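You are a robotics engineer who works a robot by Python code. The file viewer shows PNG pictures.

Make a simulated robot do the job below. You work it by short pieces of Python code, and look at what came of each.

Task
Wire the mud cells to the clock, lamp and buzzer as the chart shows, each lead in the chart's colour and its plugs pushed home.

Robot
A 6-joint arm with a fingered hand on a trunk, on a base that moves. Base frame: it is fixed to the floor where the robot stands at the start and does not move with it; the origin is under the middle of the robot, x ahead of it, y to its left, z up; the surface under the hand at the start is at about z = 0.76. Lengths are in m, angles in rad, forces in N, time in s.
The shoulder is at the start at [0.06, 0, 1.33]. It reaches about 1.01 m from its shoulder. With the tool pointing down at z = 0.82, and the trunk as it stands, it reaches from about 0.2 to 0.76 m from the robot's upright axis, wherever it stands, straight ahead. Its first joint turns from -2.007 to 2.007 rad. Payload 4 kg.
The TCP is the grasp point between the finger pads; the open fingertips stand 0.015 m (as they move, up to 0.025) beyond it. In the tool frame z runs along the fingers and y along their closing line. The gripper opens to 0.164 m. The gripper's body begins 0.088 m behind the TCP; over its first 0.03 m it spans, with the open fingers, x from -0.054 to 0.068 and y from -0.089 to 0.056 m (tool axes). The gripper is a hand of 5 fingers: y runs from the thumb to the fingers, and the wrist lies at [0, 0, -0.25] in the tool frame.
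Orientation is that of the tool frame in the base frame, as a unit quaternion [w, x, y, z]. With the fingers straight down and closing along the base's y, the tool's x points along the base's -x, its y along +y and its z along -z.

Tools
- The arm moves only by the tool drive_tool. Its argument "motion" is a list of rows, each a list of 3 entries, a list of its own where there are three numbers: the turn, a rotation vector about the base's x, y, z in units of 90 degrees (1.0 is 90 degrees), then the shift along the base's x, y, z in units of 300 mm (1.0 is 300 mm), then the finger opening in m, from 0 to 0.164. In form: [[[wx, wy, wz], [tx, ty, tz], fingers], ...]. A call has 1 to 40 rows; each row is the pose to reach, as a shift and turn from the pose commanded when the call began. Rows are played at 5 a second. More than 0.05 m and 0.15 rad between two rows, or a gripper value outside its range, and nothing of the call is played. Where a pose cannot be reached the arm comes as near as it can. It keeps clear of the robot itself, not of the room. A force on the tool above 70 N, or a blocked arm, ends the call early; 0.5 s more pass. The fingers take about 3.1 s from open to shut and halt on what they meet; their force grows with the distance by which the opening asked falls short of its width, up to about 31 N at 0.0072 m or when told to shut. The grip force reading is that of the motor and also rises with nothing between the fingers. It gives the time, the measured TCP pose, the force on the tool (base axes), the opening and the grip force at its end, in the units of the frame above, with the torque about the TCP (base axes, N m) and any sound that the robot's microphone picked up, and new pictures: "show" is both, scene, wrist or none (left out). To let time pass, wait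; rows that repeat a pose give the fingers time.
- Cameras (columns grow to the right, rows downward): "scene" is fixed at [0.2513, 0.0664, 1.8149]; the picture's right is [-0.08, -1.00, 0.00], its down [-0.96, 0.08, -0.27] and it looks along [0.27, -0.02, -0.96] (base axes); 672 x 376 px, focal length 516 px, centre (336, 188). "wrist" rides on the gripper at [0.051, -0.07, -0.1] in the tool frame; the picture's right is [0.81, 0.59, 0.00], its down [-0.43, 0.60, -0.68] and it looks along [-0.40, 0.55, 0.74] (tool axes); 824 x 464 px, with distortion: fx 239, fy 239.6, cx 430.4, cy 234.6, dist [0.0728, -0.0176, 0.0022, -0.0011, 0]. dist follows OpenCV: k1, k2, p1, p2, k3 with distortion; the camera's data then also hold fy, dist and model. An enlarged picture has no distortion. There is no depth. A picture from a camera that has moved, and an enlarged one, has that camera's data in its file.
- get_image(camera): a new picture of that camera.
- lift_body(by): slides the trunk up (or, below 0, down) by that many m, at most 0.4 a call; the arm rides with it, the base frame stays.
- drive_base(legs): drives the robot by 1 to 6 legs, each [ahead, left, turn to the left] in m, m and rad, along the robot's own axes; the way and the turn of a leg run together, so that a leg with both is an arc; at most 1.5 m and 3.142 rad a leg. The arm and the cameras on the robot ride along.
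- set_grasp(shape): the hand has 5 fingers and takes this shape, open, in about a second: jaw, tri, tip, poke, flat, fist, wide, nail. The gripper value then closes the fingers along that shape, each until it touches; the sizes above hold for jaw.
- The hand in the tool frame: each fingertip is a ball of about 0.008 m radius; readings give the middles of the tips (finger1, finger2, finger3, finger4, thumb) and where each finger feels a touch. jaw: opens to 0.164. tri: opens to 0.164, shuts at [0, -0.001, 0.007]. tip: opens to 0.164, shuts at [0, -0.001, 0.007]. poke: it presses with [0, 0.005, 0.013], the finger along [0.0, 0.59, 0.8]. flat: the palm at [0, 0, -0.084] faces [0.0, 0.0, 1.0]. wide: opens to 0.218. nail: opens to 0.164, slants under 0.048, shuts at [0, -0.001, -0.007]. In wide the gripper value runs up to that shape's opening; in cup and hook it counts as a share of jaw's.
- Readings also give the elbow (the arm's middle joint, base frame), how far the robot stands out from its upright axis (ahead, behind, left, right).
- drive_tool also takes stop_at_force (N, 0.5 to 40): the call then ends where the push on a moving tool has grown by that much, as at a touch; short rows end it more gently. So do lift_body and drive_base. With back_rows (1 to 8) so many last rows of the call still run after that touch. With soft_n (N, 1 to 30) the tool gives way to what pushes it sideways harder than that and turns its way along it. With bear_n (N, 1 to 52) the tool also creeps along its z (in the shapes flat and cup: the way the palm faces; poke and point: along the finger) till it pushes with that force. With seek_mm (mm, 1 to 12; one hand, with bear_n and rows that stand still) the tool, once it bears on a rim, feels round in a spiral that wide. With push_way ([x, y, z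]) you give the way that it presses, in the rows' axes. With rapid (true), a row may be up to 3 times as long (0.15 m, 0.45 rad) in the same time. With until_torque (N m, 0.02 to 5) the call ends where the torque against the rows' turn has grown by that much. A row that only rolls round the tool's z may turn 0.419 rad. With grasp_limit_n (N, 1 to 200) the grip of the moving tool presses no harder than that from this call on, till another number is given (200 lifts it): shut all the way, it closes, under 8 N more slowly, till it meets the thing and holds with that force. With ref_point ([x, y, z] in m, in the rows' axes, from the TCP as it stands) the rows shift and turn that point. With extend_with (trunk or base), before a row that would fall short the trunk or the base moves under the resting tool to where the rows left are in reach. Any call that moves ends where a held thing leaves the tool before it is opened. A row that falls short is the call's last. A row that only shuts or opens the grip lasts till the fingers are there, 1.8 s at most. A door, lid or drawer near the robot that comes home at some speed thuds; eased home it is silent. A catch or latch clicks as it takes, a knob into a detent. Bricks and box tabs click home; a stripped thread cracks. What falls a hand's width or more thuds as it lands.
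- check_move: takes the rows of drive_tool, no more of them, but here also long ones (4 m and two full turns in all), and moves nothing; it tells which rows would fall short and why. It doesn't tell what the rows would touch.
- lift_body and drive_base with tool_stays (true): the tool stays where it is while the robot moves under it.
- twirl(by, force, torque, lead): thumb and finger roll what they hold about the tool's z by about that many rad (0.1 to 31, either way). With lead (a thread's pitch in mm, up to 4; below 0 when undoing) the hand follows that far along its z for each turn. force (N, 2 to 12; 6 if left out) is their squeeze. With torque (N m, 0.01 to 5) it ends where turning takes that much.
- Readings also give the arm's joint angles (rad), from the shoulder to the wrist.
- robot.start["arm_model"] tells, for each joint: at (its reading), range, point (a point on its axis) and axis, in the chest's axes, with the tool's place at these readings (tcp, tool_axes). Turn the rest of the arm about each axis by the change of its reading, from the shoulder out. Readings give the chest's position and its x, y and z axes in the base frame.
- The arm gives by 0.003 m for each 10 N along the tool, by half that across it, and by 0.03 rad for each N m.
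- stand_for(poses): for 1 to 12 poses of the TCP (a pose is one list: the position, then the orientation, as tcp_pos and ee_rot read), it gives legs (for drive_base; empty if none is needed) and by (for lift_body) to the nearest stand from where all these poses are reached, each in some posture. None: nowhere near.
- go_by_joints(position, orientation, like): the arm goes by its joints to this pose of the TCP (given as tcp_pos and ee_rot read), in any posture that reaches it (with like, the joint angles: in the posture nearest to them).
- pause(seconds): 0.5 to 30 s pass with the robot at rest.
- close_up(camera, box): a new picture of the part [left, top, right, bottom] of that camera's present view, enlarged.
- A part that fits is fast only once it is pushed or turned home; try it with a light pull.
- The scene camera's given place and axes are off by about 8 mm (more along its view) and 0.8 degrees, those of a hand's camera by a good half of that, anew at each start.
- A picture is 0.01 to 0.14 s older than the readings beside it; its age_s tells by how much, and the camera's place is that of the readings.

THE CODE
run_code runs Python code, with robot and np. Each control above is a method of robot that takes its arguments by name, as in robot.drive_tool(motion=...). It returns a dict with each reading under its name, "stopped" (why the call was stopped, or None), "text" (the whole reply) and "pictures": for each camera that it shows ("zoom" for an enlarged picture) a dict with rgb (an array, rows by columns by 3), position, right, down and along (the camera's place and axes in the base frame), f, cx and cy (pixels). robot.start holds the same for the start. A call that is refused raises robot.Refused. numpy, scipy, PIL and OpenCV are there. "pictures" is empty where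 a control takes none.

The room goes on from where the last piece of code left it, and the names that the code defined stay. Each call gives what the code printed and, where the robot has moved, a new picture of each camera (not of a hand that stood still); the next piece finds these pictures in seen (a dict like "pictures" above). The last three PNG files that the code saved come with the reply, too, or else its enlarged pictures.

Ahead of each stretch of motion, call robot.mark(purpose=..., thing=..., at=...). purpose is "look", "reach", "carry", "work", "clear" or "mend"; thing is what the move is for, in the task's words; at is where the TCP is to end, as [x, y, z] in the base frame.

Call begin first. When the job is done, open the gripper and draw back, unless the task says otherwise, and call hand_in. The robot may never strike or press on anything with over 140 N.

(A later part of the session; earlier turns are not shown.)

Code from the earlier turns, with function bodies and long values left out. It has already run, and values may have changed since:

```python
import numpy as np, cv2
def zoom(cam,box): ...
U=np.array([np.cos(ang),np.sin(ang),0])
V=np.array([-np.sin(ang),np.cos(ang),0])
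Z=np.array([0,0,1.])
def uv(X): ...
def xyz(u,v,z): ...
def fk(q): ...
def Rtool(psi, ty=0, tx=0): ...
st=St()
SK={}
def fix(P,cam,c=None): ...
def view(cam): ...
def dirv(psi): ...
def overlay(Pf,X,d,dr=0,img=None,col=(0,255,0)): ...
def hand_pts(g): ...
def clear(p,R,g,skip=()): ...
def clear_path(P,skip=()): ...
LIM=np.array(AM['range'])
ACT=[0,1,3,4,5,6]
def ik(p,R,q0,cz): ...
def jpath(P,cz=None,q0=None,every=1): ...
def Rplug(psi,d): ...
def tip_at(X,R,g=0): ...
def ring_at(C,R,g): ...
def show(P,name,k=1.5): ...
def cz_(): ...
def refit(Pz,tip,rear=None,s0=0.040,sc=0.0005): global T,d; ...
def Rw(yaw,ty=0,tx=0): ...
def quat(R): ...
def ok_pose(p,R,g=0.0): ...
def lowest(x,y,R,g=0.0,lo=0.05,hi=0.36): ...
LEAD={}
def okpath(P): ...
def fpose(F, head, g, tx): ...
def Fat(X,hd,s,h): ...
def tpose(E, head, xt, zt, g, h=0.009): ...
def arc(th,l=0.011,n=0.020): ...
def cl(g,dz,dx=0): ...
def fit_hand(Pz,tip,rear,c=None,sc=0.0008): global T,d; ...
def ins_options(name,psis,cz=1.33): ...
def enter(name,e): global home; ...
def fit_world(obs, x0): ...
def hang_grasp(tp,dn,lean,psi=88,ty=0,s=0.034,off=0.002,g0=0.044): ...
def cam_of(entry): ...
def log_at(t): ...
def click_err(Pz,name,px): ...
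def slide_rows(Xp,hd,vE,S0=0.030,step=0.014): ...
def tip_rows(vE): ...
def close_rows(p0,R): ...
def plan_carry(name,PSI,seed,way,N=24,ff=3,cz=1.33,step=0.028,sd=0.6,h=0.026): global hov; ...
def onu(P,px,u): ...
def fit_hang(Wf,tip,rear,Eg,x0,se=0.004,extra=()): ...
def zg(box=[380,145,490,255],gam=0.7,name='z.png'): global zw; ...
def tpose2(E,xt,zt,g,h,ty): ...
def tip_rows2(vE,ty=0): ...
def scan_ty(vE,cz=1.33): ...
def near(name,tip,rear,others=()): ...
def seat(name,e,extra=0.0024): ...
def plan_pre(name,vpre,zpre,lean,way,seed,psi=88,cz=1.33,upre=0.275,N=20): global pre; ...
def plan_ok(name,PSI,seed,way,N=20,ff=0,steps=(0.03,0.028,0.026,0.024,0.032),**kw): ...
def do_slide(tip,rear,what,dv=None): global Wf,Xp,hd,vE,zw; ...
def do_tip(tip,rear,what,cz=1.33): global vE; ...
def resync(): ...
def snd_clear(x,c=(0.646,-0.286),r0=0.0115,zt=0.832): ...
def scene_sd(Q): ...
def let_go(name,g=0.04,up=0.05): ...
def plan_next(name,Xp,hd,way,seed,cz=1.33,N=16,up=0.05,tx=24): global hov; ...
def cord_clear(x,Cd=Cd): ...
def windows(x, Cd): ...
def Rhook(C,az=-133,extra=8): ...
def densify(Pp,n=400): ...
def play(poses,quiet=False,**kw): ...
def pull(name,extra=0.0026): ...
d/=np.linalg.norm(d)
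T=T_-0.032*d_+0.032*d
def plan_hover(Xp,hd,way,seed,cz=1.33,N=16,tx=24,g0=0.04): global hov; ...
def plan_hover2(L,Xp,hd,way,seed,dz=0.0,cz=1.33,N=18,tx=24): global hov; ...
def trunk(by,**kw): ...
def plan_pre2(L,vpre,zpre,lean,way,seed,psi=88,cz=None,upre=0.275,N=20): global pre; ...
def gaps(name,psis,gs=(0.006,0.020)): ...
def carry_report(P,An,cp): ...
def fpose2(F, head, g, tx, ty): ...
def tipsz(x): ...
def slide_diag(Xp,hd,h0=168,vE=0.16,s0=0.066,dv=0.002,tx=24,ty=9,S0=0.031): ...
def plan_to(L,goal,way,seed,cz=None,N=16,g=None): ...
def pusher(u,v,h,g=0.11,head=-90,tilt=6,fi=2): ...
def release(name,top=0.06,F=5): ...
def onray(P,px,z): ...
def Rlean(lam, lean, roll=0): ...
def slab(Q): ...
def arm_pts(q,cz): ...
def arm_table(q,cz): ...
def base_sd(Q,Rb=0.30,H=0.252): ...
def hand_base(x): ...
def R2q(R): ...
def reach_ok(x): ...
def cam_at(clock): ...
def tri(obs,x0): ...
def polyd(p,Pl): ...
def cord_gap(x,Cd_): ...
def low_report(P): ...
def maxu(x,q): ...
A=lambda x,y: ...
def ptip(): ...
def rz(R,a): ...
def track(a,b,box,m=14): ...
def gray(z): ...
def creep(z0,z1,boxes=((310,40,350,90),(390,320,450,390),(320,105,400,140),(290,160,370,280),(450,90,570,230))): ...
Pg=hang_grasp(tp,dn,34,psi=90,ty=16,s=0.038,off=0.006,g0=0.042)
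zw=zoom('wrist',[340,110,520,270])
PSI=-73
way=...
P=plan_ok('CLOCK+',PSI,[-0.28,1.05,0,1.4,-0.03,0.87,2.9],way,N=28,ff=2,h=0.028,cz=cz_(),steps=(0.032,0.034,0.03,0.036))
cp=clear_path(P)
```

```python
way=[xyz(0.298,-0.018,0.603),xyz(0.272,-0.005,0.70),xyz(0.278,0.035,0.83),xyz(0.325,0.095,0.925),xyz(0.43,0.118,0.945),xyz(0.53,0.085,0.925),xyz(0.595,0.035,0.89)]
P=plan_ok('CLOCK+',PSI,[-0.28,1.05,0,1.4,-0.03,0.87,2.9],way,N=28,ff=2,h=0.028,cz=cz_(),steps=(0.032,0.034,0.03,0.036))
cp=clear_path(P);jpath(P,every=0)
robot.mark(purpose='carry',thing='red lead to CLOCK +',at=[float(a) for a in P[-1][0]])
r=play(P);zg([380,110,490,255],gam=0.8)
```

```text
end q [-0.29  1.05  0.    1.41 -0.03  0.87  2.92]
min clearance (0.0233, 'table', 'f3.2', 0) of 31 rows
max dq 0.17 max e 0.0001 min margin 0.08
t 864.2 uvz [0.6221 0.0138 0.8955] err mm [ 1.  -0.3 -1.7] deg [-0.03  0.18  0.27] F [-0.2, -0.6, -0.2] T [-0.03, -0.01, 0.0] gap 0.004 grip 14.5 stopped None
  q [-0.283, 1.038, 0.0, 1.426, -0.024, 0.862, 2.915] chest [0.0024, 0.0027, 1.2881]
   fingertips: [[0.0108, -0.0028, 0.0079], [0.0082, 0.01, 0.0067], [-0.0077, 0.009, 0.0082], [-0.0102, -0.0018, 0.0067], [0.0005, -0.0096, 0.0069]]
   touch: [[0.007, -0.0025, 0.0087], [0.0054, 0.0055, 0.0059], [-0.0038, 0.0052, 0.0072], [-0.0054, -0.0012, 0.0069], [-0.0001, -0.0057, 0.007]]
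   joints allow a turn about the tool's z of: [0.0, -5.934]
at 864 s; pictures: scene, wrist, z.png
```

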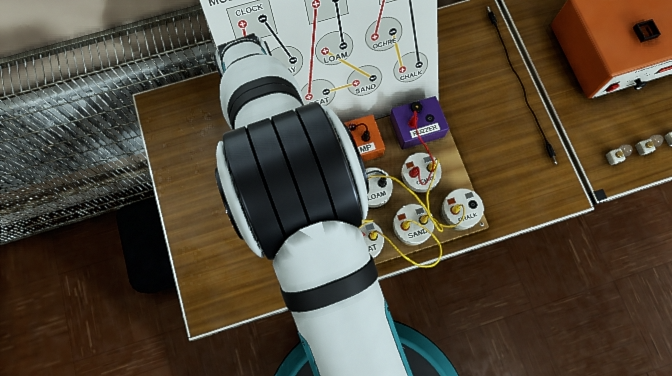

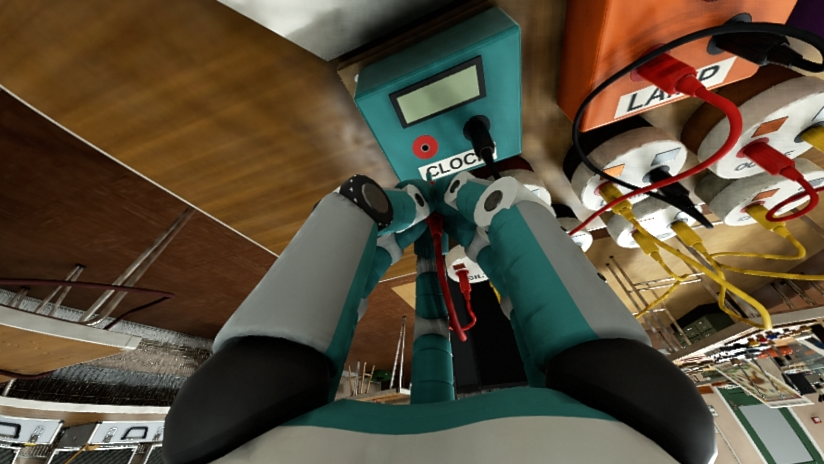

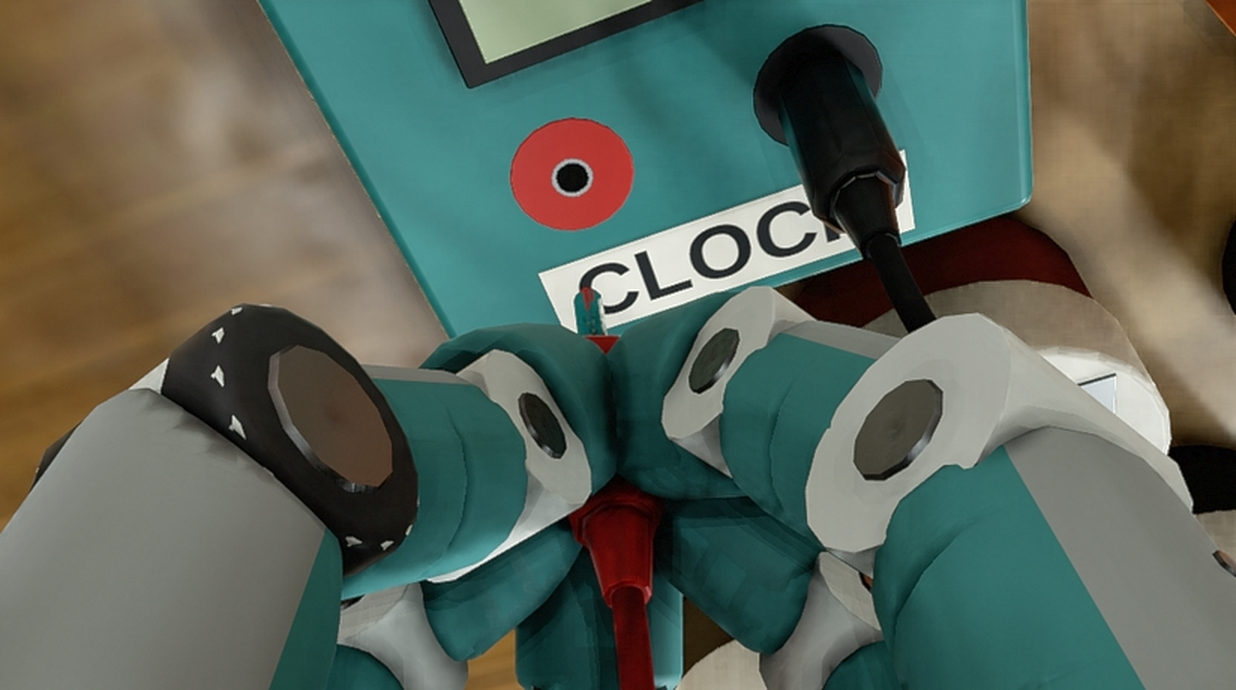

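```python
near('CLOCK+',(587,289),(628,594))
```

```text
T [ 0.0019 -0.0056  0.0461] d [ 0.014 -0.158  0.987] tilt 9.1 sd [0.0003 0.0004 0.0009 0.0075 0.0095] cost 0.6
 s of fingers [0.038, 0.0413, 0.0399, 0.0397, 0.0381] world dir [-0.03  0.   -1.  ]
CLOCK+ d(uv) mm [-1.1  1.5] R 9.45 q 1.0 | 
tip - socket mm [-0.3   0.02 27.2 ] seen dir [-0.0295 -0.0024 -0.9996]
(0.017, 'plugCLOCK-', 'f1.0')
t 865.7 uvz [0.621  0.0155 0.8721] err mm [ 0.5  1.3 -2.9] deg [-0.12 -0.02  0.24] F [0.4, 0.5, -0.1] T [-0.02, -0.01, 0.0] gap 0.004 grip 15.0 stopped None
  q [-0.284, 1.072, 0.0, 1.435, -0.031, 0.791, 2.925] chest [0.0025, 0.0027, 1.288]
   fingertips: [[0.0108, -0.0028, 0.0079], [0.0082, 0.01, 0.0067], [-0.0077, 0.009, 0.0082], [-0.0102, -0.0018, 0.0067], [0.0005, -0.0096, 0.0069]]
   touch: [[0.007, -0.0019, 0.0088], [0.0051, 0.0062, 0.0069], [-0.0038, 0.0057, 0.0081], [-0.0058, -0.0012, 0.0073], [0.0004, -0.005, 0.008]]
   joints allow a turn about the tool's z of: [0.0, -5.934]
at 866 s; pictures: scene, wrist, z.png
```

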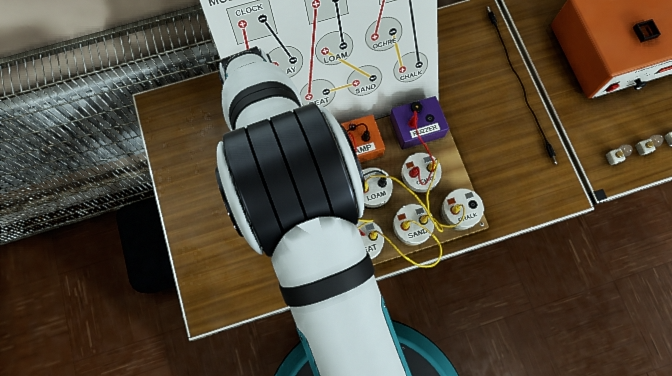

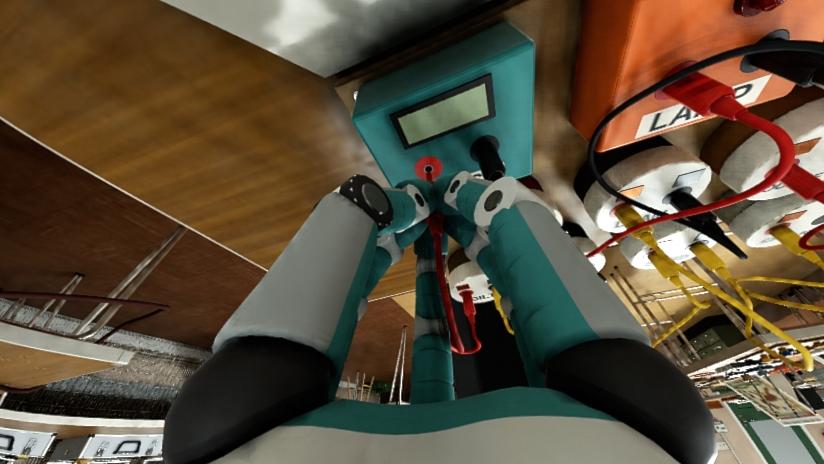

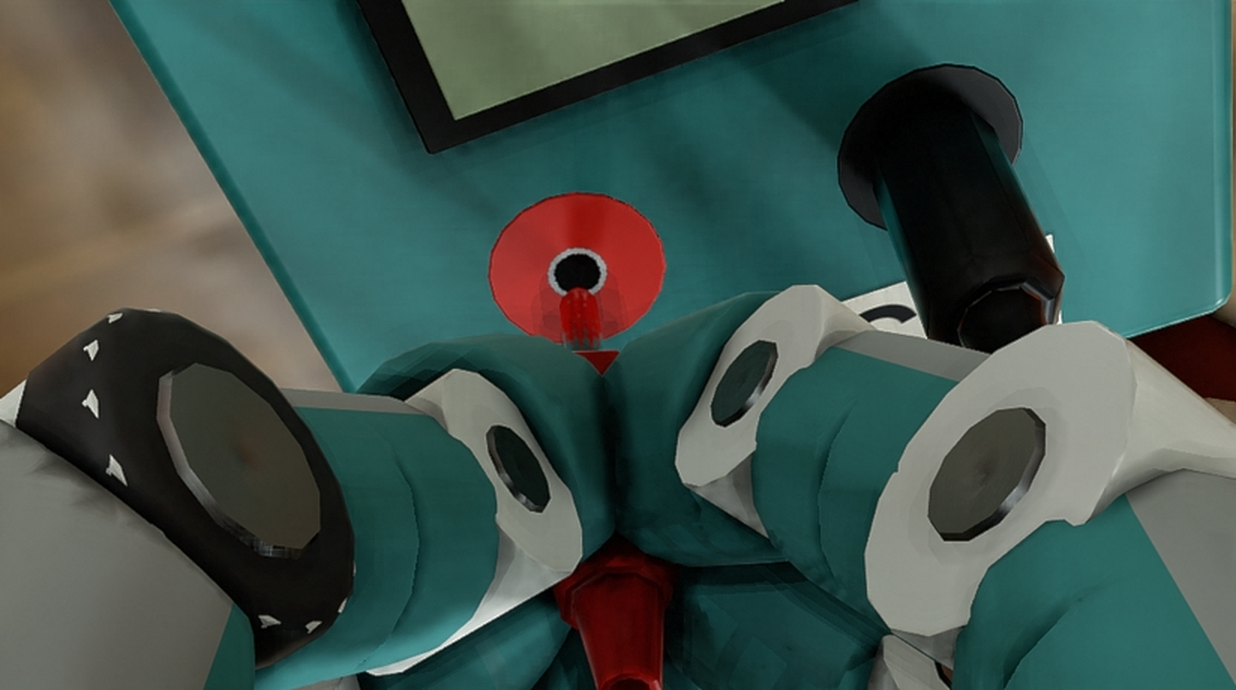

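```python
refit(zw,A(578,290),s0=0.040)
e=click_err(zw,'CLOCK+',A(577,272))
ok=seat('CLOCK+',e,0.0022);print(ok);zg([380,110,490,235],gam=0.9)
```

```text
T [ 0.0019 -0.0053  0.0461] d [ 0.015 -0.153  0.988] tilt 8.9 moved mm [0.  0.2 0. ] cost 0.0
tip - socket mm [1.06 0.15 4.67] socket vs map [-1.2  1.9  0. ]
t 868.1 uvz [0.6206 0.0141 0.859 ] err mm [ 1.5 -0.  -0. ] deg [-0.02 -0.07  0.24] F [1.7, -0.2, 0.8] T [0.0, -0.05, 0.03] gap 0.004 grip 15.0 stopped stopped in row 7: the force on the tool changed by as much as was asked; the commanded pose now lies on the row's line, as far along as the tool got
  q [-0.284, 1.101, 0.0, 1.422, -0.033, 0.771, 2.925] chest [0.0026, 0.0027, 1.288]
   fingertips: [[0.0108, -0.0028, 0.0079], [0.0082, 0.01, 0.0067], [-0.0077, 0.009, 0.0082], [-0.0102, -0.0018, 0.0067], [0.0005, -0.0096, 0.0069]]
   touch: [[0.007, -0.0016, 0.008], [0.004, 0.0055, 0.0068], [-0.0039, 0.0051, 0.0071], [-0.0053, -0.0016, 0.007], [0.0, -0.0047, 0.0085]]
   joints allow a turn about the tool's z of: [0.0, -5.934]
   stopped in row 7: the force on the tool changed by as much as was asked; the commanded pose now lies on the row's line, as far along as the tool got
left to home mm 6.6
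t 869.6 uvz [0.6211 0.0141 0.8507] err mm [2.4 0.3 4. ] deg [ 0.17 -0.19  0.23] F [1.0, -1.5, 12.4] T [0.01, -0.01, -0.01] gap 0.0041 grip 22.2 stopped None
  q [-0.284, 1.121, 0.0, 1.407, -0.033, 0.768, 2.927] chest [0.002, 0.0016, 1.2896]
   fingertips: [[0.0111, -0.0037, 0.0072], [0.0082, 0.01, 0.0067], [-0.0077, 0.009, 0.0082], [-0.0102, -0.0018, 0.0067], [-0.0002, -0.0088, 0.0055]]
   touch: [[0.0076, -0.0019, 0.0069], [0.0048, 0.0075, 0.0061], [-0.0042, 0.0052, 0.0069], [-0.006, -0.0003, 0.0064], [-0.0006, -0.0047, 0.006]]
   joints allow a turn about the tool's z of: [0.0, -5.934]
   heard: snap
snap True
tip - socket (model) mm [ -1.1  -0.3 -18.3]
pull force [2.0, -0.2, -2.8]
tip - socket (model) mm [ -1.9   0.9 -17.2]
True
at 871 s; pictures: scene, wrist, z.png
```

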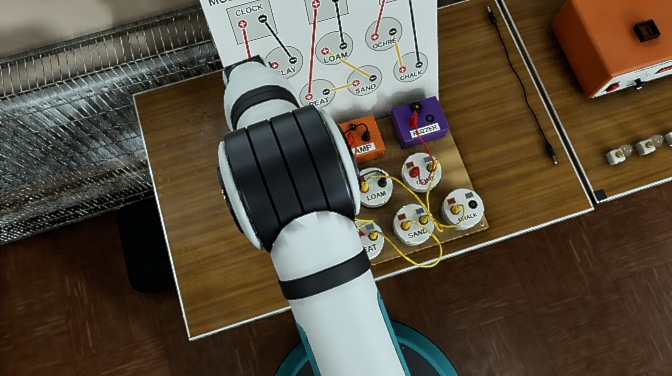

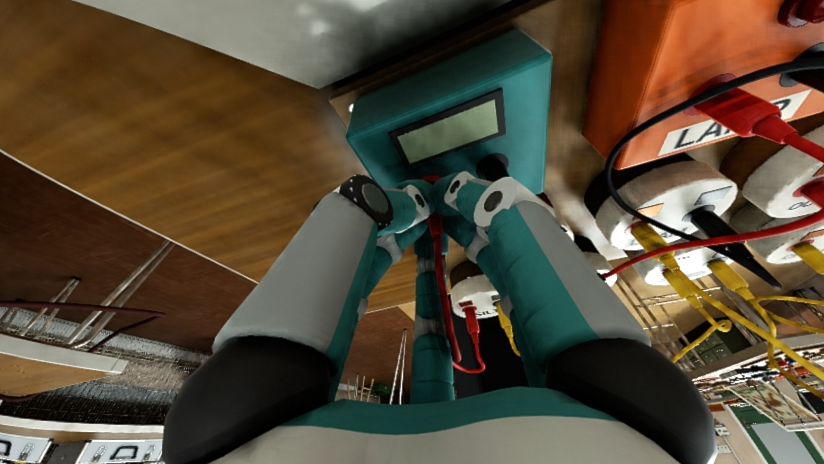

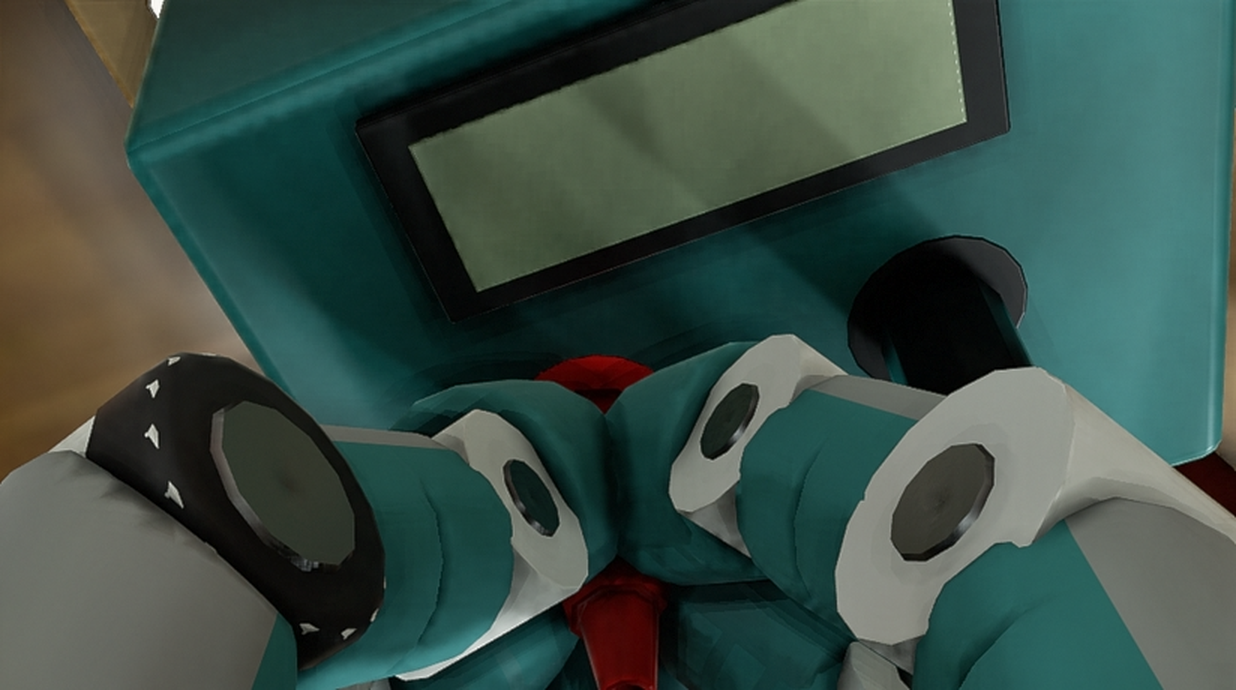

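```python
r=release('CLOCK+',top=0.085)
w=view('wrist');show(w,'w.png',1.5)
```

```text
[(0.0017, 'plugCLOCK+', 'f1.0'), (0.0044, 'plugCLOCK+', 'f5.0'), (0.0107, 'plugCLOCK+', 'f5.0'), (0.0315, 'plugCLOCK+', 'f5.0'), (0.0601, 'plugCLOCK+', 'f5.0')]
t 876.5 uvz [0.6206 0.0154 0.9425] err mm [ 0.5  1.2 -1.3] deg [-0.02 -0.07  0.24] F [-0.5, -0.4, 0.6] T [0.0, 0.03, 0.0] gap 0.0335 grip 0.0 stopped None
  q [-0.284, 0.922, 0.0, 1.508, -0.03, 0.867, 2.922] chest [0.002, 0.0023, 1.2882]
   fingertips: [[0.0235, -0.0068, 0.0069], [0.0145, 0.0198, 0.0063], [-0.0139, 0.0204, 0.007], [-0.0234, -0.0079, 0.0069], [0.0001, -0.0243, 0.0064]]
   joints allow a turn about the tool's z of: [0.0, -5.934]
at 876 s; pictures: scene, wrist, w.png
```

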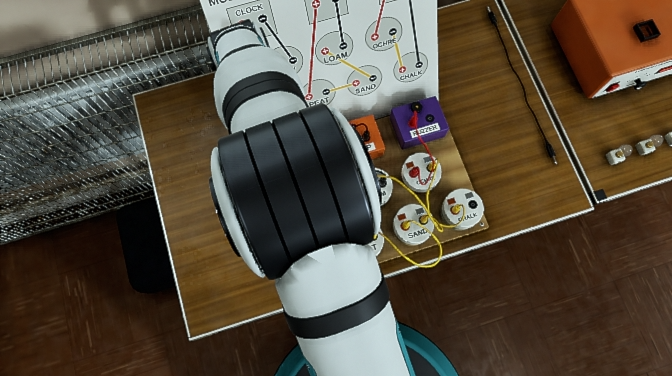

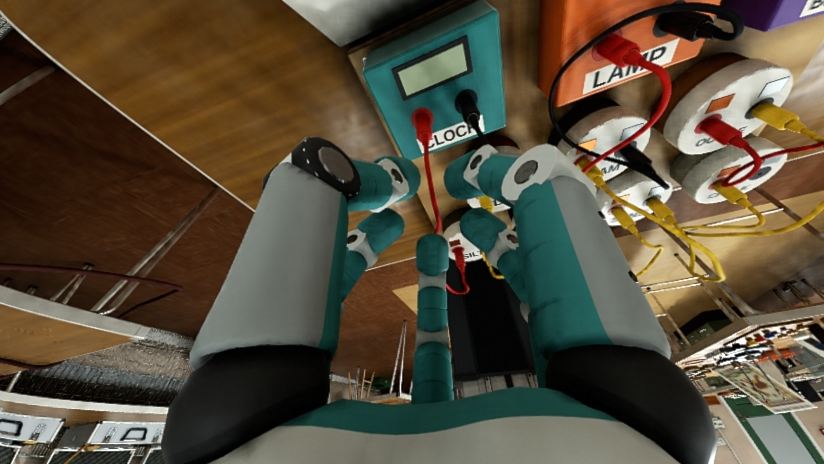

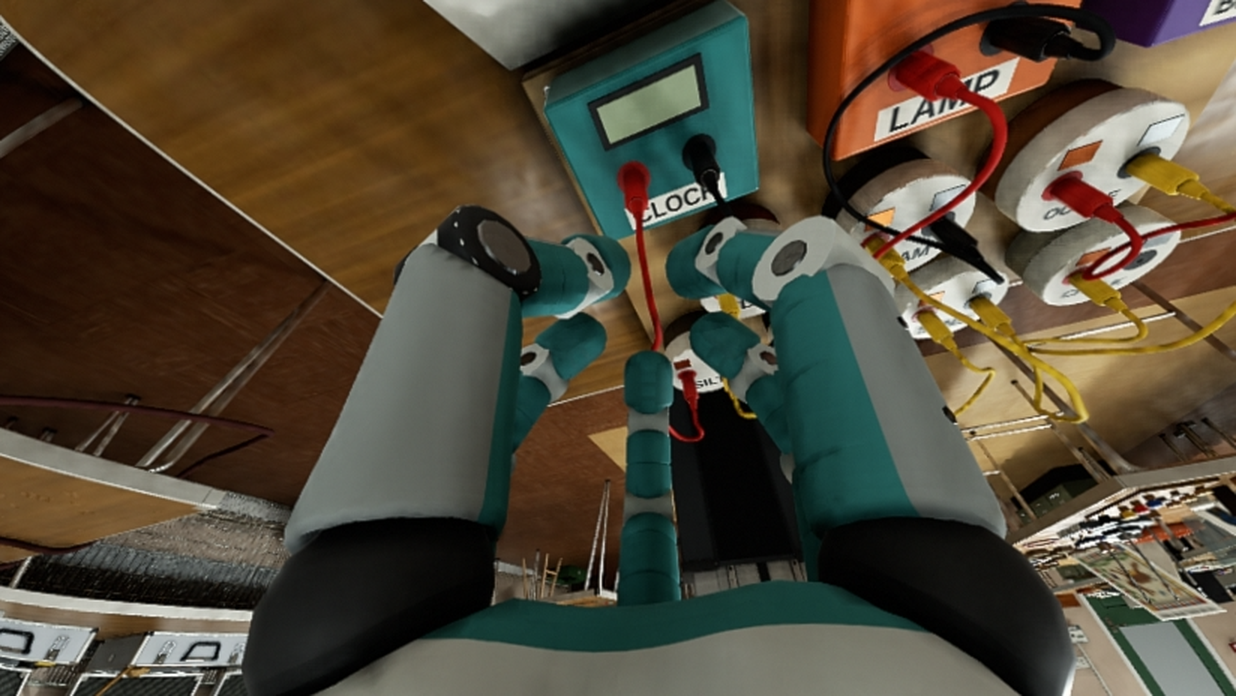

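```python
if '_fk0' not in globals(): _fk0=fk
BASE=np.zeros(3)
def fk(q):
    p,R,pts=_fk0(q);c,s=np.cos(BASE[2]),np.sin(BASE[2]);B=np.array([[c,-s,0],[s,c,0],[0,0,1]]);o=np.array([BASE[0],BASE[1],0])
    return B@p+o,B@R,[B@x+o for x in pts]
zs=zoom('scene',[500,110,620,220]);Sf=fix(zs,'scene');Xk,hk=LEAD['K3'][:2] if isinstance(LEAD['K3'],(tuple,list)) else (None,None);print(LEAD['K3'])
show(overlay(Sf,Xk,dirv(hk)),'s.png',1.5)
for dv in (-0.06,-0.09,-0.12,-0.15,-0.18):
  for cz in (1.288,):
    BASE[:2]=dv*V[:2];ve=-0.525
    PP=slide_rows(Xk,hk,ve,S0=0.031,step=0.016);n=len(PP);PP+=tip_rows2(ve,0);PP+=close_rows(PP[-1][0],PP[-1][1])
    q=ik(PP[0][0],PP[0][1],np.array([0.6,1.6,0,0.7,-0.3,1.1,-0.64]),cz)[0];q0=q.copy();o=[]
    for x in PP:
        q2,e,_=ik(x[0],x[1],q,cz);o.append((np.abs(q2-q).max(),e,np.minimum(q2-LIM[:,0],LIM[:,1]-q2)[ACT].min()));q=q2
    o=np.array(o);print(dv,cz,q0.round(2),q.round(2),'dq %.2f e %.4f m %.2f'%(o[:,0].max(),o[:,1].max(),o[:,2].min()))
BASE[:]=0
```

```text
(array([ 0.5708, -0.425 ,  0.766 ]), np.float64(178.0446705291898))
-0.06 1.288 [ 0.48  1.87  0.    0.1  -0.26  1.51 -0.62] [ 0.78  2.65  0.   -1.15 -0.    1.65 -1.01] dq 0.20 e 0.0262 m -1.19
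-0.09 1.288 [ 0.45  1.67  0.    0.49 -0.25  1.33 -0.54] [ 0.75  1.15  0.    1.66 -0.01  0.34 -0.97] dq 0.44 e 0.0050 m -0.12
-0.12 1.288 [ 0.42  1.55  0.    0.72 -0.25  1.23 -0.48] [ 0.72  1.12  0.    1.74 -0.01  0.28 -0.93] dq 0.16 e 0.0002 m 0.12
-0.15 1.288 [ 0.38  1.48  0.    0.87 -0.24  1.16 -0.44] [ 0.68  1.1   0.    1.82 -0.02  0.23 -0.89] dq 0.18 e 0.0002 m 0.20
-0.18 1.288 [ 0.34  1.43  0.    0.99 -0.24  1.11 -0.39] [ 0.64  1.08  0.    1.89 -0.02  0.17 -0.84] dq 0.20 e 0.0001 m 0.26
at 876 s; pictures: s.png
```

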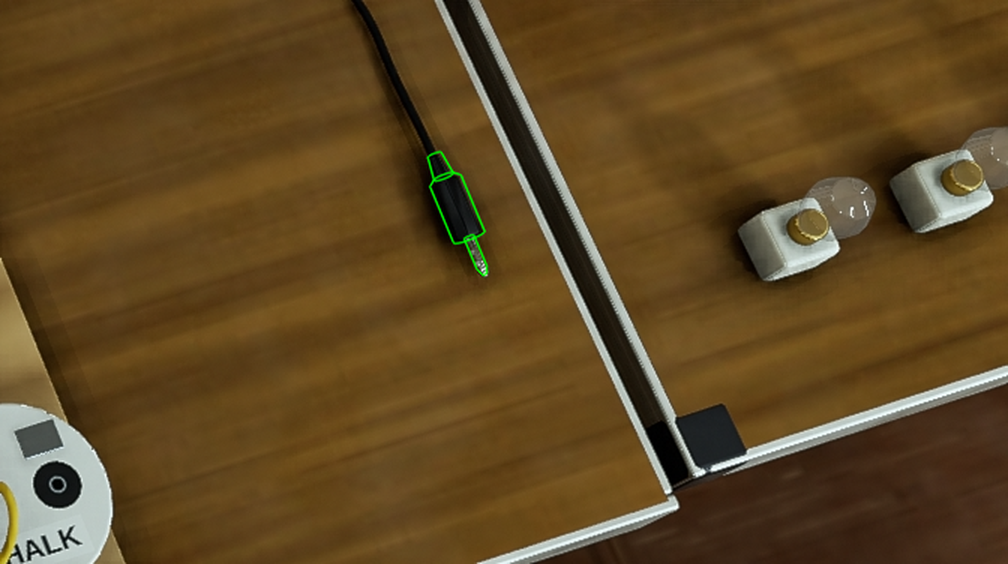

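```python
T_,d_=T.copy(),d.copy()
for nm,(T,d) in (('CHALK-',(np.array([0.001,-0.02,0.041]),np.array([0,-0.5,0.866]))),('BUZZER-',(T_,d_))):
    print(nm);gaps(nm,[-180,-165,-150,-135,-120,-112,-105,-98,-90,-75,-60,-45,-30])
    for dv in (-0.12,-0.15,-0.18):
        BASE[:2]=dv*V[:2];o=[]
        for ps in (-180,-150,-112,-105,-98,-30):
            x=tip_at(SK[nm]-0.018*Z,Rplug(ps,d),0.006);q,e,_=ik(x[0],x[1],np.array([0.1,1.1,0,1.6,0,0.75,2.6 if ps>-140 else -2.3]),1.288);o.append((ps,q[[0,3,4,5,6]].round(2).tolist()))
        print(dv,o)
BASE[:]=0;T,d=T_,d_
```

```text
CHALK-
-180 [[(6.9, 'CHALK', 'f5.0')], [(3.4, 'CHALK', 'f5.0'), (10.8, 'plugCHALK+', 'f2.0')]]
-165 [[(6.9, 'CHALK', 'f5.0')], [(3.4, 'CHALK', 'f5.0'), (7.9, 'plugCHALK+', 'f3.0')]]
-150 [[(6.9, 'CHALK', 'f5.0'), (10.7, 'plugCHALK+', 'f3.0')], [(3.4, 'CHALK', 'f5.0'), (5.3, 'plugCHALK+', 'f3.0')]]
-135 [[(6.9, 'CHALK', 'f5.0'), (8.1, 'plugCHALK+', 'f3.1')], [(3.4, 'CHALK', 'f5.0'), (3.4, 'plugCHALK+', 'f3.0')]]
-120 [[(6.8, 'plugCHALK+', 'f3.1'), (6.9, 'CHALK', 'f5.0')], [(2.8, 'plugCHALK+', 'f3.1'), (3.4, 'CHALK', 'f5.0')]]
-112 [[(6.9, 'CHALK', 'f5.0'), (6.9, 'plugCHALK+', 'f3.1')], [(3.4, 'CHALK', 'f5.0'), (3.7, 'plugCHALK+', 'f3.1')]]
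-105 [[(6.9, 'CHALK', 'f5.0'), (7.4, 'plugCHALK+', 'f3.1')], [(3.4, 'CHALK', 'f5.0'), (5.2, 'plugCHALK+', 'f3.1')]]
-98 [[(6.9, 'CHALK', 'f5.0'), (7.7, 'plugCHALK+', 'f4.0')], [(3.4, 'CHALK', 'f5.0'), (4.7, 'plugCHALK+', 'f4.0')]]
-90 [[(4.5, 'plugCHALK+', 'f4.0'), (6.9, 'CHALK', 'f5.0')], [(1.2, 'plugCHALK+', 'f4.0'), (3.4, 'CHALK', 'f5.0')]]
-75 [[(-1.1, 'plugCHALK+', 'f4.0'), (6.9, 'CHALK', 'f5.0')], [(-5.6, 'plugCHALK+', 'f4.0'), (3.4, 'CHALK', 'f5.0')]]
-60 [[(-10.2, 'plugCHALK+', 'f4.1'), (6.9, 'CHALK', 'f5.0')], [(-11.8, 'plugCHALK+', 'f4.1'), (3.4, 'CHALK', 'f5.0')]]
-45 [[(-8.1, 'plugCHALK+', 'f4.1'), (6.9, 'CHALK', 'f5.0')], [(-4.9, 'plugCHALK+', 'f4.1'), (3.4, 'CHALK', 'f5.0')]]
-30 [[(1.5, 'plugCHALK+', 'f5.1'), (6.9, 'CHALK', 'f5.0')], [(1.6, 'plugCHALK+', 'f5.0'), (3.4, 'CHALK', 'f5.0')]]
-0.12 [(-180, [0.49, 1.81, 0.58, 0.76, -2.8]), (-150, [0.38, 1.67, 0.28, 0.9, -2.93]), (-112, [0.22, 1.61, -0.04, 0.96, 3.11]), (-105, [0.2, 1.62, -0.1, 0.95, 3.06]), (-98, [0.17, 1.63, -0.16, 0.94, 3.01]), (-30, [-0.05, 1.96, -0.94, 0.62, 2.81])]
-0.15 [(-180, [0.44, 1.87, 0.64, 0.72, -2.82]), (-150, [0.33, 1.73, 0.32, 0.86, -2.92]), (-112, [0.17, 1.66, -0.01, 0.93, 3.13]), (-105, [0.14, 1.66, -0.07, 0.93, 3.09]), (-98, [0.11, 1.67, -0.13, 0.92, 3.04]), (-30, [-0.12, 1.98, -0.89, 0.63, 2.84])]
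-0.18 [(-180, [0.38, 1.93, 0.71, 0.68, -2.84]), (-150, [0.28, 1.78, 0.36, 0.82, -2.91]), (-112, [0.12, 1.7, 0.02, 0.91, 3.16]), (-105, [0.09, 1.7, -0.03, 0.9, 3.12]), (-98, [0.06, 1.71, -0.09, 0.9, 3.07]), (-30, [-0.19, 1.98, -0.84, 0.63, 2.86])]
BUZZER-
-180 [[(10.9, 'BUZZER', 'f5.0'), (10.9, 'BUZZERtop', 'f3.0'), (11.4, 'plugBUZZER+', 'f2.1')], [(8.5, 'BUZZERtop', 'f3.0'), (8.7, 'plugBUZZER+', 'f2.0'), (9.9, 'BUZZER', 'f5.0')]]
-165 [[(6.6, 'plugBUZZER+', 'f3.1'), (10.8, 'BUZZERtop', 'f4.0'), (10.9, 'BUZZER', 'f5.0')], [(4.6, 'plugBUZZER+', 'f3.1'), (8.0, 'BUZZERtop', 'f4.0'), (9.9, 'BUZZER', 'f5.0')]]
-150 [[(1.4, 'plugBUZZER+', 'f3.1'), (9.2, 'BUZZERtop', 'f4.0'), (10.9, 'BUZZER', 'f5.0')], [(-1.9, 'plugBUZZER+', 'f3.1'), (5.6, 'BUZZERtop', 'f4.0'), (9.9, 'BUZZER', 'f5.0')]]
-135 [[(-0.6, 'plugBUZZER+', 'f3.1'), (8.4, 'BUZZERtop', 'f4.0'), (10.9, 'BUZZER', 'f5.0')], [(-4.3, 'plugBUZZER+', 'f3.1'), (4.7, 'BUZZERtop', 'f4.0'), (9.9, 'BUZZER', 'f5.0')]]
-120 [[(1.9, 'plugBUZZER+', 'f3.1'), (8.5, 'BUZZERtop', 'f4.0'), (10.9, 'BUZZER', 'f5.0')], [(-0.2, 'plugBUZZER+', 'f3.1'), (4.8, 'BUZZERtop', 'f4.0'), (9.9, 'BUZZER', 'f5.0')]]
-112 [[(4.6, 'plugBUZZER+', 'f3.1'), (8.9, 'BUZZERtop', 'f4.0'), (10.9, 'BUZZER', 'f5.0')], [(3.6, 'plugBUZZER+', 'f3.1'), (5.3, 'BUZZERtop', 'f4.0'), (9.9, 'BUZZER', 'f5.0')]]
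-105 [[(7.3, 'plugBUZZER+', 'f3.1'), (9.5, 'BUZZERtop', 'f4.0'), (10.9, 'BUZZER', 'f5.0')], [(6.1, 'BUZZERtop', 'f4.0'), (6.9, 'plugBUZZER+', 'f4.0'), (9.9, 'BUZZER', 'f5.0')]]
-98 [[(6.7, 'plugBUZZER+', 'f4.0'), (10.0, 'BUZZERtop', 'f5.0'), (10.9, 'BUZZER', 'f5.0')], [(3.8, 'plugBUZZER+', 'f4.0'), (6.7, 'BUZZERtop', 'f5.0'), (9.9, 'BUZZER', 'f5.0')]]
-90 [[(2.6, 'plugBUZZER+', 'f4.1'), (9.2, 'BUZZERtop', 'f5.0'), (10.9, 'BUZZER', 'f5.0')], [(0.5, 'plugBUZZER+', 'f4.0'), (5.2, 'BUZZERtop', 'f5.0'), (9.9, 'BUZZER', 'f5.0')]]
-75 [[(-5.0, 'plugBUZZER+', 'f4.1'), (8.2, 'BUZZERtop', 'f5.0'), (10.9, 'BUZZER', 'f5.0')], [(-7.8, 'plugBUZZER+', 'f4.1'), (3.4, 'BUZZERtop', 'f5.0'), (9.9, 'BUZZER', 'f5.0')]]
-60 [[(-6.3, 'plugBUZZER+', 'f4.1'), (8.1, 'BUZZERtop', 'f5.0'), (10.9, 'BUZZER', 'f5.0')], [(-9.8, 'plugBUZZER+', 'f4.1'), (3.0, 'BUZZERtop', 'f5.0'), (9.9, 'BUZZER', 'f5.0')]]
-45 [[(-0.7, 'plugBUZZER+', 'f4.1'), (8.8, 'BUZZERtop', 'f5.0'), (10.9, 'BUZZER', 'f5.0')], [(-0.2, 'plugBUZZER+', 'f4.1'), (3.8, 'BUZZERtop', 'f5.0'), (9.9, 'BUZZER', 'f5.0')]]
-30 [[(4.1, 'plugBUZZER+', 'f5.0'), (10.2, 'BUZZERtop', 'f5.0'), (10.9, 'BUZZER', 'f5.0')], [(2.1, 'plugBUZZER+', 'f5.0'), (6.1, 'BUZZERtop', 'f5.0'), (9.9, 'BUZZER', 'f5.0')]]
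-0.12 [(-180, [0.13, 1.41, 0.24, 0.66, -2.13]), (-150, [0.12, 1.33, 0.16, 0.77, -2.56]), (-112, [0.08, 1.28, 0.04, 0.84, 3.2]), (-105, [0.07, 1.27, 0.01, 0.84, 3.1]), (-98, [0.06, 1.27, -0.01, 0.84, 3.0]), (-30, [0.0, 1.4, -0.23, 0.69, 2.05])]
-0.15 [(-180, [0.09, 1.46, 0.26, 0.63, -2.09]), (-150, [0.07, 1.37, 0.17, 0.74, -2.52]), (-112, [0.03, 1.32, 0.05, 0.81, 3.23]), (-105, [0.02, 1.31, 0.02, 0.82, 3.14]), (-98, [0.02, 1.31, -0.0, 0.82, 3.04]), (-30, [-0.05, 1.43, -0.22, 0.68, 2.09])]
-0.18 [(-180, [0.04, 1.49, 0.27, 0.61, -2.06]), (-150, [0.02, 1.41, 0.18, 0.72, -2.49]), (-112, [-0.02, 1.35, 0.06, 0.79, 3.27]), (-105, [-0.02, 1.35, 0.03, 0.8, 3.18]), (-98, [-0.03, 1.34, 0.01, 0.8, 3.08]), (-30, [-0.1, 1.45, -0.22, 0.67, 2.14])]
at 876 s; pictures: none, as the robot has not moved
```

```python
def evalbase(du,dv,cz):
    global T,d
    BASE[:2]=du*U[:2]+dv*V[:2];ve=-0.525
    PP=slide_rows(Xk,hk,ve,S0=0.031,step=0.016);PP+=tip_rows2(ve,0);PP+=close_rows(PP[-1][0],PP[-1][1])
    q=ik(PP[0][0],PP[0][1],np.array([0.6,1.5,0,0.8,-0.3,1.1,-0.64]),cz)[0];q0=q.copy();o=[]
    for x in PP:
        q2,e,_=ik(x[0],x[1],q,cz);o.append((np.abs(q2-q).max(),e,np.minimum(q2-LIM[:,0],LIM[:,1]-q2)[ACT].min()));q=q2
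    o=np.array(o);print((du,dv,cz),'leg gap %.3f'%(np.hypot(0.36-BASE[0],0.209-BASE[1])-0.323),'slide',q0[ACT].round(2),q[ACT].round(2),'dq %.2f e %.4f m %.2f'%(o[:,0].max(),o[:,1].max(),o[:,2].min()))
    for nm,(T,d) in (('CHALK-',(np.array([0.001,-0.02,0.041]),np.array([0,-0.5,0.866]))),('BUZZER-',(T_,d_))):
        x=tip_at(SK[nm]-0.018*Z,Rplug(-103,d),0.006);q,e,_=ik(x[0],x[1],np.array([0.3,1.1,0,1.6,0,0.75,2.8]),cz);print('   ',nm,q[ACT].round(2))
    for u_,ln in ((0.275,26),(0.33,33)):
        x=ring_at(xyz(u_,-0.335,0.64),Rtool(90,0,-ln),0.05);q,e,pts=ik(x[0],x[1],np.array([0.9,1.7,0,2.0,-0.8,-1.0,-0.6]),cz);print('    hang',q[ACT].round(2),'wrist rel',(pts[5]-np.r_[BASE[:2],0]).round(2))
    BASE[:]=0;T,d=T_,d_
for du,dv in ((0,0),(0.08,-0.07),(0.09,-0.07),(0.08,-0.09),(0.07,-0.08)): evalbase(du,dv,1.288)
```

```text
(0, 0, 1.288) leg gap 0.093 slide [ 0.54  1.8   0.2  -0.27  1.45 -0.67] [ 0.84  2.5  -0.94 -0.    1.59 -1.06] dq 0.30 e 0.0613 m -0.98
    CHALK- [ 0.37  1.19  1.39 -0.21  1.07  2.92]
    BUZZER- [ 0.24  1.3   1.02 -0.03  0.97  2.92]
    hang [ 1.03  1.5   1.78 -1.02 -0.51 -0.27] wrist rel [ 0.23 -0.29  0.87]
    hang [ 0.95  1.54  1.72 -1.03 -0.63 -0.18] wrist rel [ 0.26 -0.28  0.85]
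(0.08, -0.07, 1.288) leg gap 0.049 slide [ 0.55  1.45  0.94 -0.32  1.09 -0.55] [ 0.91  1.12  1.73 -0.01  0.29 -1.12] dq 0.18 e 0.0002 m 0.28
    CHALK- [ 0.35  1.03  1.79 -0.23  0.83  3.  ]
    BUZZER- [ 0.19  1.07  1.53 -0.02  0.7   2.97]
    hang [ 1.25  1.53  1.96 -0.9  -0.59 -0.66] wrist rel [ 0.14 -0.24  0.87]
    hang [ 1.14  1.57  1.91 -0.95 -0.71 -0.52] wrist rel [ 0.17 -0.23  0.85]
(0.09, -0.07, 1.288) leg gap 0.040 slide [ 0.56  1.42  0.99 -0.33  1.06 -0.55] [ 0.93  1.12  1.75 -0.02  0.28 -1.14] dq 0.19 e 0.0002 m 0.31
    CHALK- [ 0.36  1.02  1.82 -0.24  0.81  3.  ]
    BUZZER- [ 0.2   1.05  1.57 -0.03  0.67  2.96]
    hang [ 1.29  1.53  1.96 -0.92 -0.58 -0.68] wrist rel [ 0.13 -0.24  0.87]
    hang [ 1.18  1.57  1.91 -0.97 -0.71 -0.53] wrist rel [ 0.16 -0.24  0.85]
(0.08, -0.09, 1.288) leg gap 0.059 slide [ 0.53  1.41  1.03 -0.32  1.05 -0.52] [ 0.89  1.11  1.79 -0.02  0.24 -1.1 ] dq 0.20 e 0.0002 m 0.33
    CHALK- [ 0.31  1.02  1.83 -0.21  0.81  3.02]
    BUZZER- [ 0.16  1.06  1.56 -0.02  0.68  3.  ]
    hang [ 1.24  1.55  1.99 -0.84 -0.63 -0.72] wrist rel [ 0.14 -0.22  0.87]
    hang [ 1.12  1.59  1.94 -0.89 -0.75 -0.57] wrist rel [ 0.16 -0.21  0.85]
(0.07, -0.08, 1.288) leg gap 0.062 slide [ 0.53  1.45  0.94 -0.31  1.09 -0.53] [ 0.88  1.12  1.75 -0.01  0.28 -1.1 ] dq 0.18 e 0.0002 m 0.28
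    CHALK- [ 0.32  1.03  1.78 -0.21  0.84  3.01]
    BUZZER- [ 0.17  1.08  1.51 -0.02  0.71  2.99]
    hang [ 1.2   1.54  1.97 -0.85 -0.62 -0.67] wrist rel [ 0.15 -0.23  0.87]
    hang [ 1.09  1.58  1.92 -0.9  -0.74 -0.52] wrist rel [ 0.17 -0.22  0.85]
at 876 s; pictures: none, as the robot has not moved
```

```python
def evalbase(du,dv,cz,ve=-0.53):
    global T,d
    BASE[:2]=du*U[:2]+dv*V[:2]
    best=None
    for ty in np.arange(-4,4.1,1.0):
        PP=slide_rows(Xk,hk,ve,S0=0.031,step=0.016);PP+=tip_rows2(ve,ty);PP+=close_rows(PP[-1][0],PP[-1][1])
        q=ik(PP[0][0],PP[0][1],np.array([0.2,1.2,0,1.4,-0.2,0.9,-0.3]),cz)[0];q0=q.copy();o=[]
        for x in PP:
            q2,e,_=ik(x[0],x[1],q,cz);o.append((np.abs(q2-q).max(),e,np.minimum(q2-LIM[:,0],LIM[:,1]-q2)[ACT].min()));q=q2
        o=np.array(o);c=(round(o[:,0].max(),2),abs(ty),ty,q0[ACT].round(2).tolist(),q[ACT].round(2).tolist())
        best=c if best is None or c<best else best
    print((du,dv,cz),'slide',best)
    for nm,(T,d) in (('CHALK-',(np.array([0.001,-0.02,0.041]),np.array([0,-0.5,0.866]))),('BUZZER-',(T_,d_))):
        o=[]
        for ps in (-107,-115,-140):
            x=tip_at(SK[nm]-0.018*Z,Rplug(ps,d),0.006);q,e,_=ik(x[0],x[1],np.array([0.0,1.1,0,1.6,0,0.75,-2.8]),cz);o.append(q[ACT].round(2).tolist())
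        print('   ',nm,o)
    BASE[:]=0;T,d=T_,d_
for du,dv,cz in ((0,-0.29,1.288),(0,-0.32,1.288),(0,-0.35,1.288),(-0.04,-0.33,1.288),(-0.04,-0.36,1.288),(-0.06,-0.38,1.288)): evalbase(du,dv,cz)
```

```text
(0, -0.29, 1.288) slide (np.float64(0.66), np.float64(0.0), np.float64(0.0), [0.19, 1.3, 1.27, -0.19, 0.97, -0.25], [0.45, 1.04, 2.1, -1.01, 0.0, 0.34])
    CHALK- [[-0.12, 1.03, 1.78, 0.13, 0.85, -3.06], [-0.08, 1.03, 1.8, 0.2, 0.83, -3.02], [0.02, 1.0, 1.88, 0.44, 0.75, -2.92]]
    BUZZER- [[-0.2, 1.13, 1.4, 0.08, 0.76, -2.93], [-0.19, 1.12, 1.41, 0.11, 0.75, -2.82], [-0.17, 1.1, 1.46, 0.19, 0.69, -2.48]]
(0, -0.32, 1.288) slide (np.float64(0.3), np.float64(1.0), np.float64(-1.0), [0.14, 1.28, 1.33, -0.17, 0.94, -0.21], [0.39, 1.04, 2.14, -0.45, -0.03, -0.17])
    CHALK- [[-0.18, 1.03, 1.79, 0.17, 0.84, -3.04], [-0.14, 1.02, 1.81, 0.24, 0.82, -3.0], [-0.04, 1.0, 1.9, 0.49, 0.73, -2.9]]
    BUZZER- [[-0.25, 1.13, 1.4, 0.09, 0.76, -2.89], [-0.24, 1.12, 1.41, 0.12, 0.74, -2.78], [-0.22, 1.1, 1.46, 0.2, 0.68, -2.44]]
(0, -0.35, 1.288) slide (np.float64(0.23), np.float64(1.0), np.float64(-1.0), [0.1, 1.26, 1.37, -0.15, 0.92, -0.18], [0.32, 1.04, 2.19, -0.22, -0.07, -0.33])
    CHALK- [[-0.24, 1.03, 1.79, 0.21, 0.84, -3.01], [-0.21, 1.02, 1.81, 0.28, 0.81, -2.97], [-0.11, 0.99, 1.91, 0.55, 0.72, -2.89]]
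    BUZZER- [[-0.3, 1.13, 1.4, 0.1, 0.76, -2.85], [-0.29, 1.12, 1.41, 0.13, 0.74, -2.74], [-0.27, 1.1, 1.46, 0.21, 0.67, -2.39]]
(-0.04, -0.33, 1.288) slide (np.float64(0.2), np.float64(0.0), np.float64(0.0), [0.11, 1.35, 1.16, -0.14, 1.04, -0.2], [0.29, 1.05, 2.07, -0.07, 0.03, -0.45])
    CHALK- [[-0.2, 1.08, 1.65, 0.17, 0.93, -3.01], [-0.17, 1.07, 1.67, 0.24, 0.91, -2.96], [-0.07, 1.04, 1.77, 0.48, 0.8, -2.84]]
    BUZZER- [[-0.27, 1.21, 1.21, 0.09, 0.86, -2.87], [-0.26, 1.21, 1.22, 0.11, 0.85, -2.75], [-0.24, 1.18, 1.28, 0.18, 0.78, -2.39]]
(-0.04, -0.36, 1.288) slide (np.float64(0.89), np.float64(4.0), np.float64(-4.0), [0.06, 1.33, 1.21, -0.12, 1.02, -0.17], [0.27, 1.04, 2.1, 1.36, 0.07, -1.86])
    CHALK- [[-0.26, 1.08, 1.65, 0.2, 0.92, -2.98], [-0.23, 1.07, 1.67, 0.27, 0.9, -2.93], [-0.14, 1.03, 1.78, 0.52, 0.79, -2.82]]
    BUZZER- [[-0.31, 1.22, 1.2, 0.09, 0.87, -2.82], [-0.31, 1.21, 1.21, 0.12, 0.85, -2.71], [-0.29, 1.18, 1.28, 0.19, 0.77, -2.35]]
(-0.06, -0.38, 1.288) slide (np.float64(0.16), np.float64(0.0), np.float64(0.0), [0.02, 1.36, 1.13, -0.1, 1.06, -0.15], [0.15, 1.04, 2.08, -0.07, 0.02, -0.31])
    CHALK- [[-0.29, 1.11, 1.57, 0.22, 0.97, -2.95], [-0.26, 1.1, 1.6, 0.29, 0.94, -2.9], [-0.18, 1.05, 1.72, 0.53, 0.82, -2.77]]
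    BUZZER- [[-0.34, 1.28, 1.08, 0.09, 0.93, -2.79], [-0.33, 1.27, 1.09, 0.12, 0.91, -2.68], [-0.31, 1.23, 1.16, 0.18, 0.83, -2.31]]
at 876 s; pictures: none, as the robot has not moved
```

```python
evalbase(-0.02,-0.32,1.078)
SH=-0.02*U-0.32*V;print(SH)
h0=fpose(Fat(Xk,hk,0.060,0.03),hk,0.032,24);DZ=0.21
goal=(h0[0]-SH+DZ*Z,h0[1],0.032);print(uv(goal[0]))
P=plan_to([],goal,[xyz(0.615,0.012,0.995),xyz(0.59,-0.05,1.025),xyz(0.55,-0.15,1.022)],[0.14,0.8,0,1.5,-0.15,1.2,-0.2],N=20)
cp=clear_path(P);jpath(P,every=3)
for x in P:
    H,lab=hand_pts(x[2]);Q=uv(x[0]+H[:,:3]@x[1].T);print(uv(x[0]).round(3),'low %.3f'%(Q[:,2]-H[:,3]).min(),end=' | ')
```

```text
(-0.02, -0.32, 1.078) slide (np.float64(0.12), np.float64(0.0), np.float64(0.0), [0.13, 0.86, 1.49, -0.14, 1.2, -0.25], [0.35, 0.4, 2.36, -0.01, 0.39, -0.57])
    CHALK- [[-0.18, 0.57, 1.89, 0.13, 1.2, -2.97], [-0.15, 0.56, 1.91, 0.19, 1.18, -2.9], [-0.05, 0.5, 2.01, 0.37, 1.08, -2.7]]
    BUZZER- [[-0.25, 0.76, 1.45, 0.07, 1.08, -2.86], [-0.24, 0.76, 1.46, 0.09, 1.06, -2.74], [-0.22, 0.73, 1.51, 0.15, 1.0, -2.36]]
[ 0.0522 -0.3163 -0.    ]
[ 0.5259 -0.2236  1.0138]
goal q [ 0.13  0.84  0.    1.49 -0.14  1.21 -0.25]
min clearance (0.0675, 'plugCLOCK+', 'f5.0', 0) of 23 rows
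0 [-0.29  0.91  1.5  -0.03  0.89  2.86] dq 0.06 e 0.0001 margin 0.14 elbow [0.36 0.   1.47] wrist [0.66 0.02 1.2 ]
3 [-0.28  0.85  1.51 -0.03  0.97  2.47] dq 0.13 e 0.0002 margin 0.44 elbow [0.35 0.   1.49] wrist [0.66 0.02 1.24]
6 [-0.25  0.8   1.52 -0.03  1.04  2.05] dq 0.14 e 0.0000 margin 0.38 elbow [ 0.34 -0.01  1.51] wrist [0.66 0.   1.26]
9 [-0.18  0.78  1.54 -0.06  1.1   1.61] dq 0.15 e 0.0000 margin 0.32 elbow [ 0.33 -0.03  1.51] wrist [ 0.66 -0.04  1.27]
12 [-0.11  0.79  1.54 -0.07  1.14  1.17] dq 0.15 e 0.0000 margin 0.28 elbow [ 0.33 -0.05  1.51] wrist [ 0.65 -0.09  1.26]
15 [-0.03  0.8   1.53 -0.09  1.17  0.72] dq 0.15 e 0.0000 margin 0.24 elbow [ 0.33 -0.07  1.51] wrist [ 0.65 -0.13  1.26]
18 [ 0.04  0.82  1.52 -0.11  1.19  0.28] dq 0.15 e 0.0000 margin 0.22 elbow [ 0.33 -0.09  1.5 ] wrist [ 0.64 -0.17  1.25]
21 [ 0.12  0.84  1.5  -0.14  1.21 -0.17] dq 0.15 e 0.0000 margin 0.21 elbow [ 0.33 -0.11  1.5 ] wrist [ 0.63 -0.22  1.24]
22 [ 0.13  0.84  1.49 -0.14  1.21 -0.25] dq 0.07 e 0.0001 margin 0.21 elbow [ 0.33 -0.12  1.49] wrist [ 0.63 -0.23  1.24]
max dq 0.15 max e 0.0002 min margin 0.14
[0.62  0.014 0.952] low 0.932 | [0.619 0.014 0.966] low 0.946 | [0.618 0.014 0.979] low 0.960 | [0.616 0.013 0.99 ] low 0.971 | [0.614 0.01  0.999] low 0.979 | [0.61  0.003 1.007] low 0.986 | [ 0.606 -0.009  1.014] low 0.993 | [ 0.6   -0.024  1.02 ] low 0.998 | [ 0.594 -0.04   1.024] low 1.002 | [ 0.589 -0.053  1.025] low 1.003 | [ 0.583 -0.066  1.025] low 1.002 | [ 0.578 -0.08   1.025] low 1.002 | [ 0.572 -0.093  1.024] low 1.002 | [ 0.567 -0.106  1.024] low 1.001 | [ 0.561 -0.12   1.023] low 1.000 | [ 0.556 -0.134  1.023] low 0.999 | [ 0.551 -0.148  1.022] low 0.998 | [ 0.546 -0.161  1.021] low 0.997 | [ 0.541 -0.175  1.02 ] low 0.995 | [ 0.537 -0.189  1.019] low 0.994 |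 [ 0.532 -0.203  1.017] low 0.993 | [ 0.528 -0.217  1.015] low 0.991 | [ 0.526 -0.224  1.014] low 0.991 |
at 876 s; pictures: scene, wrist
```

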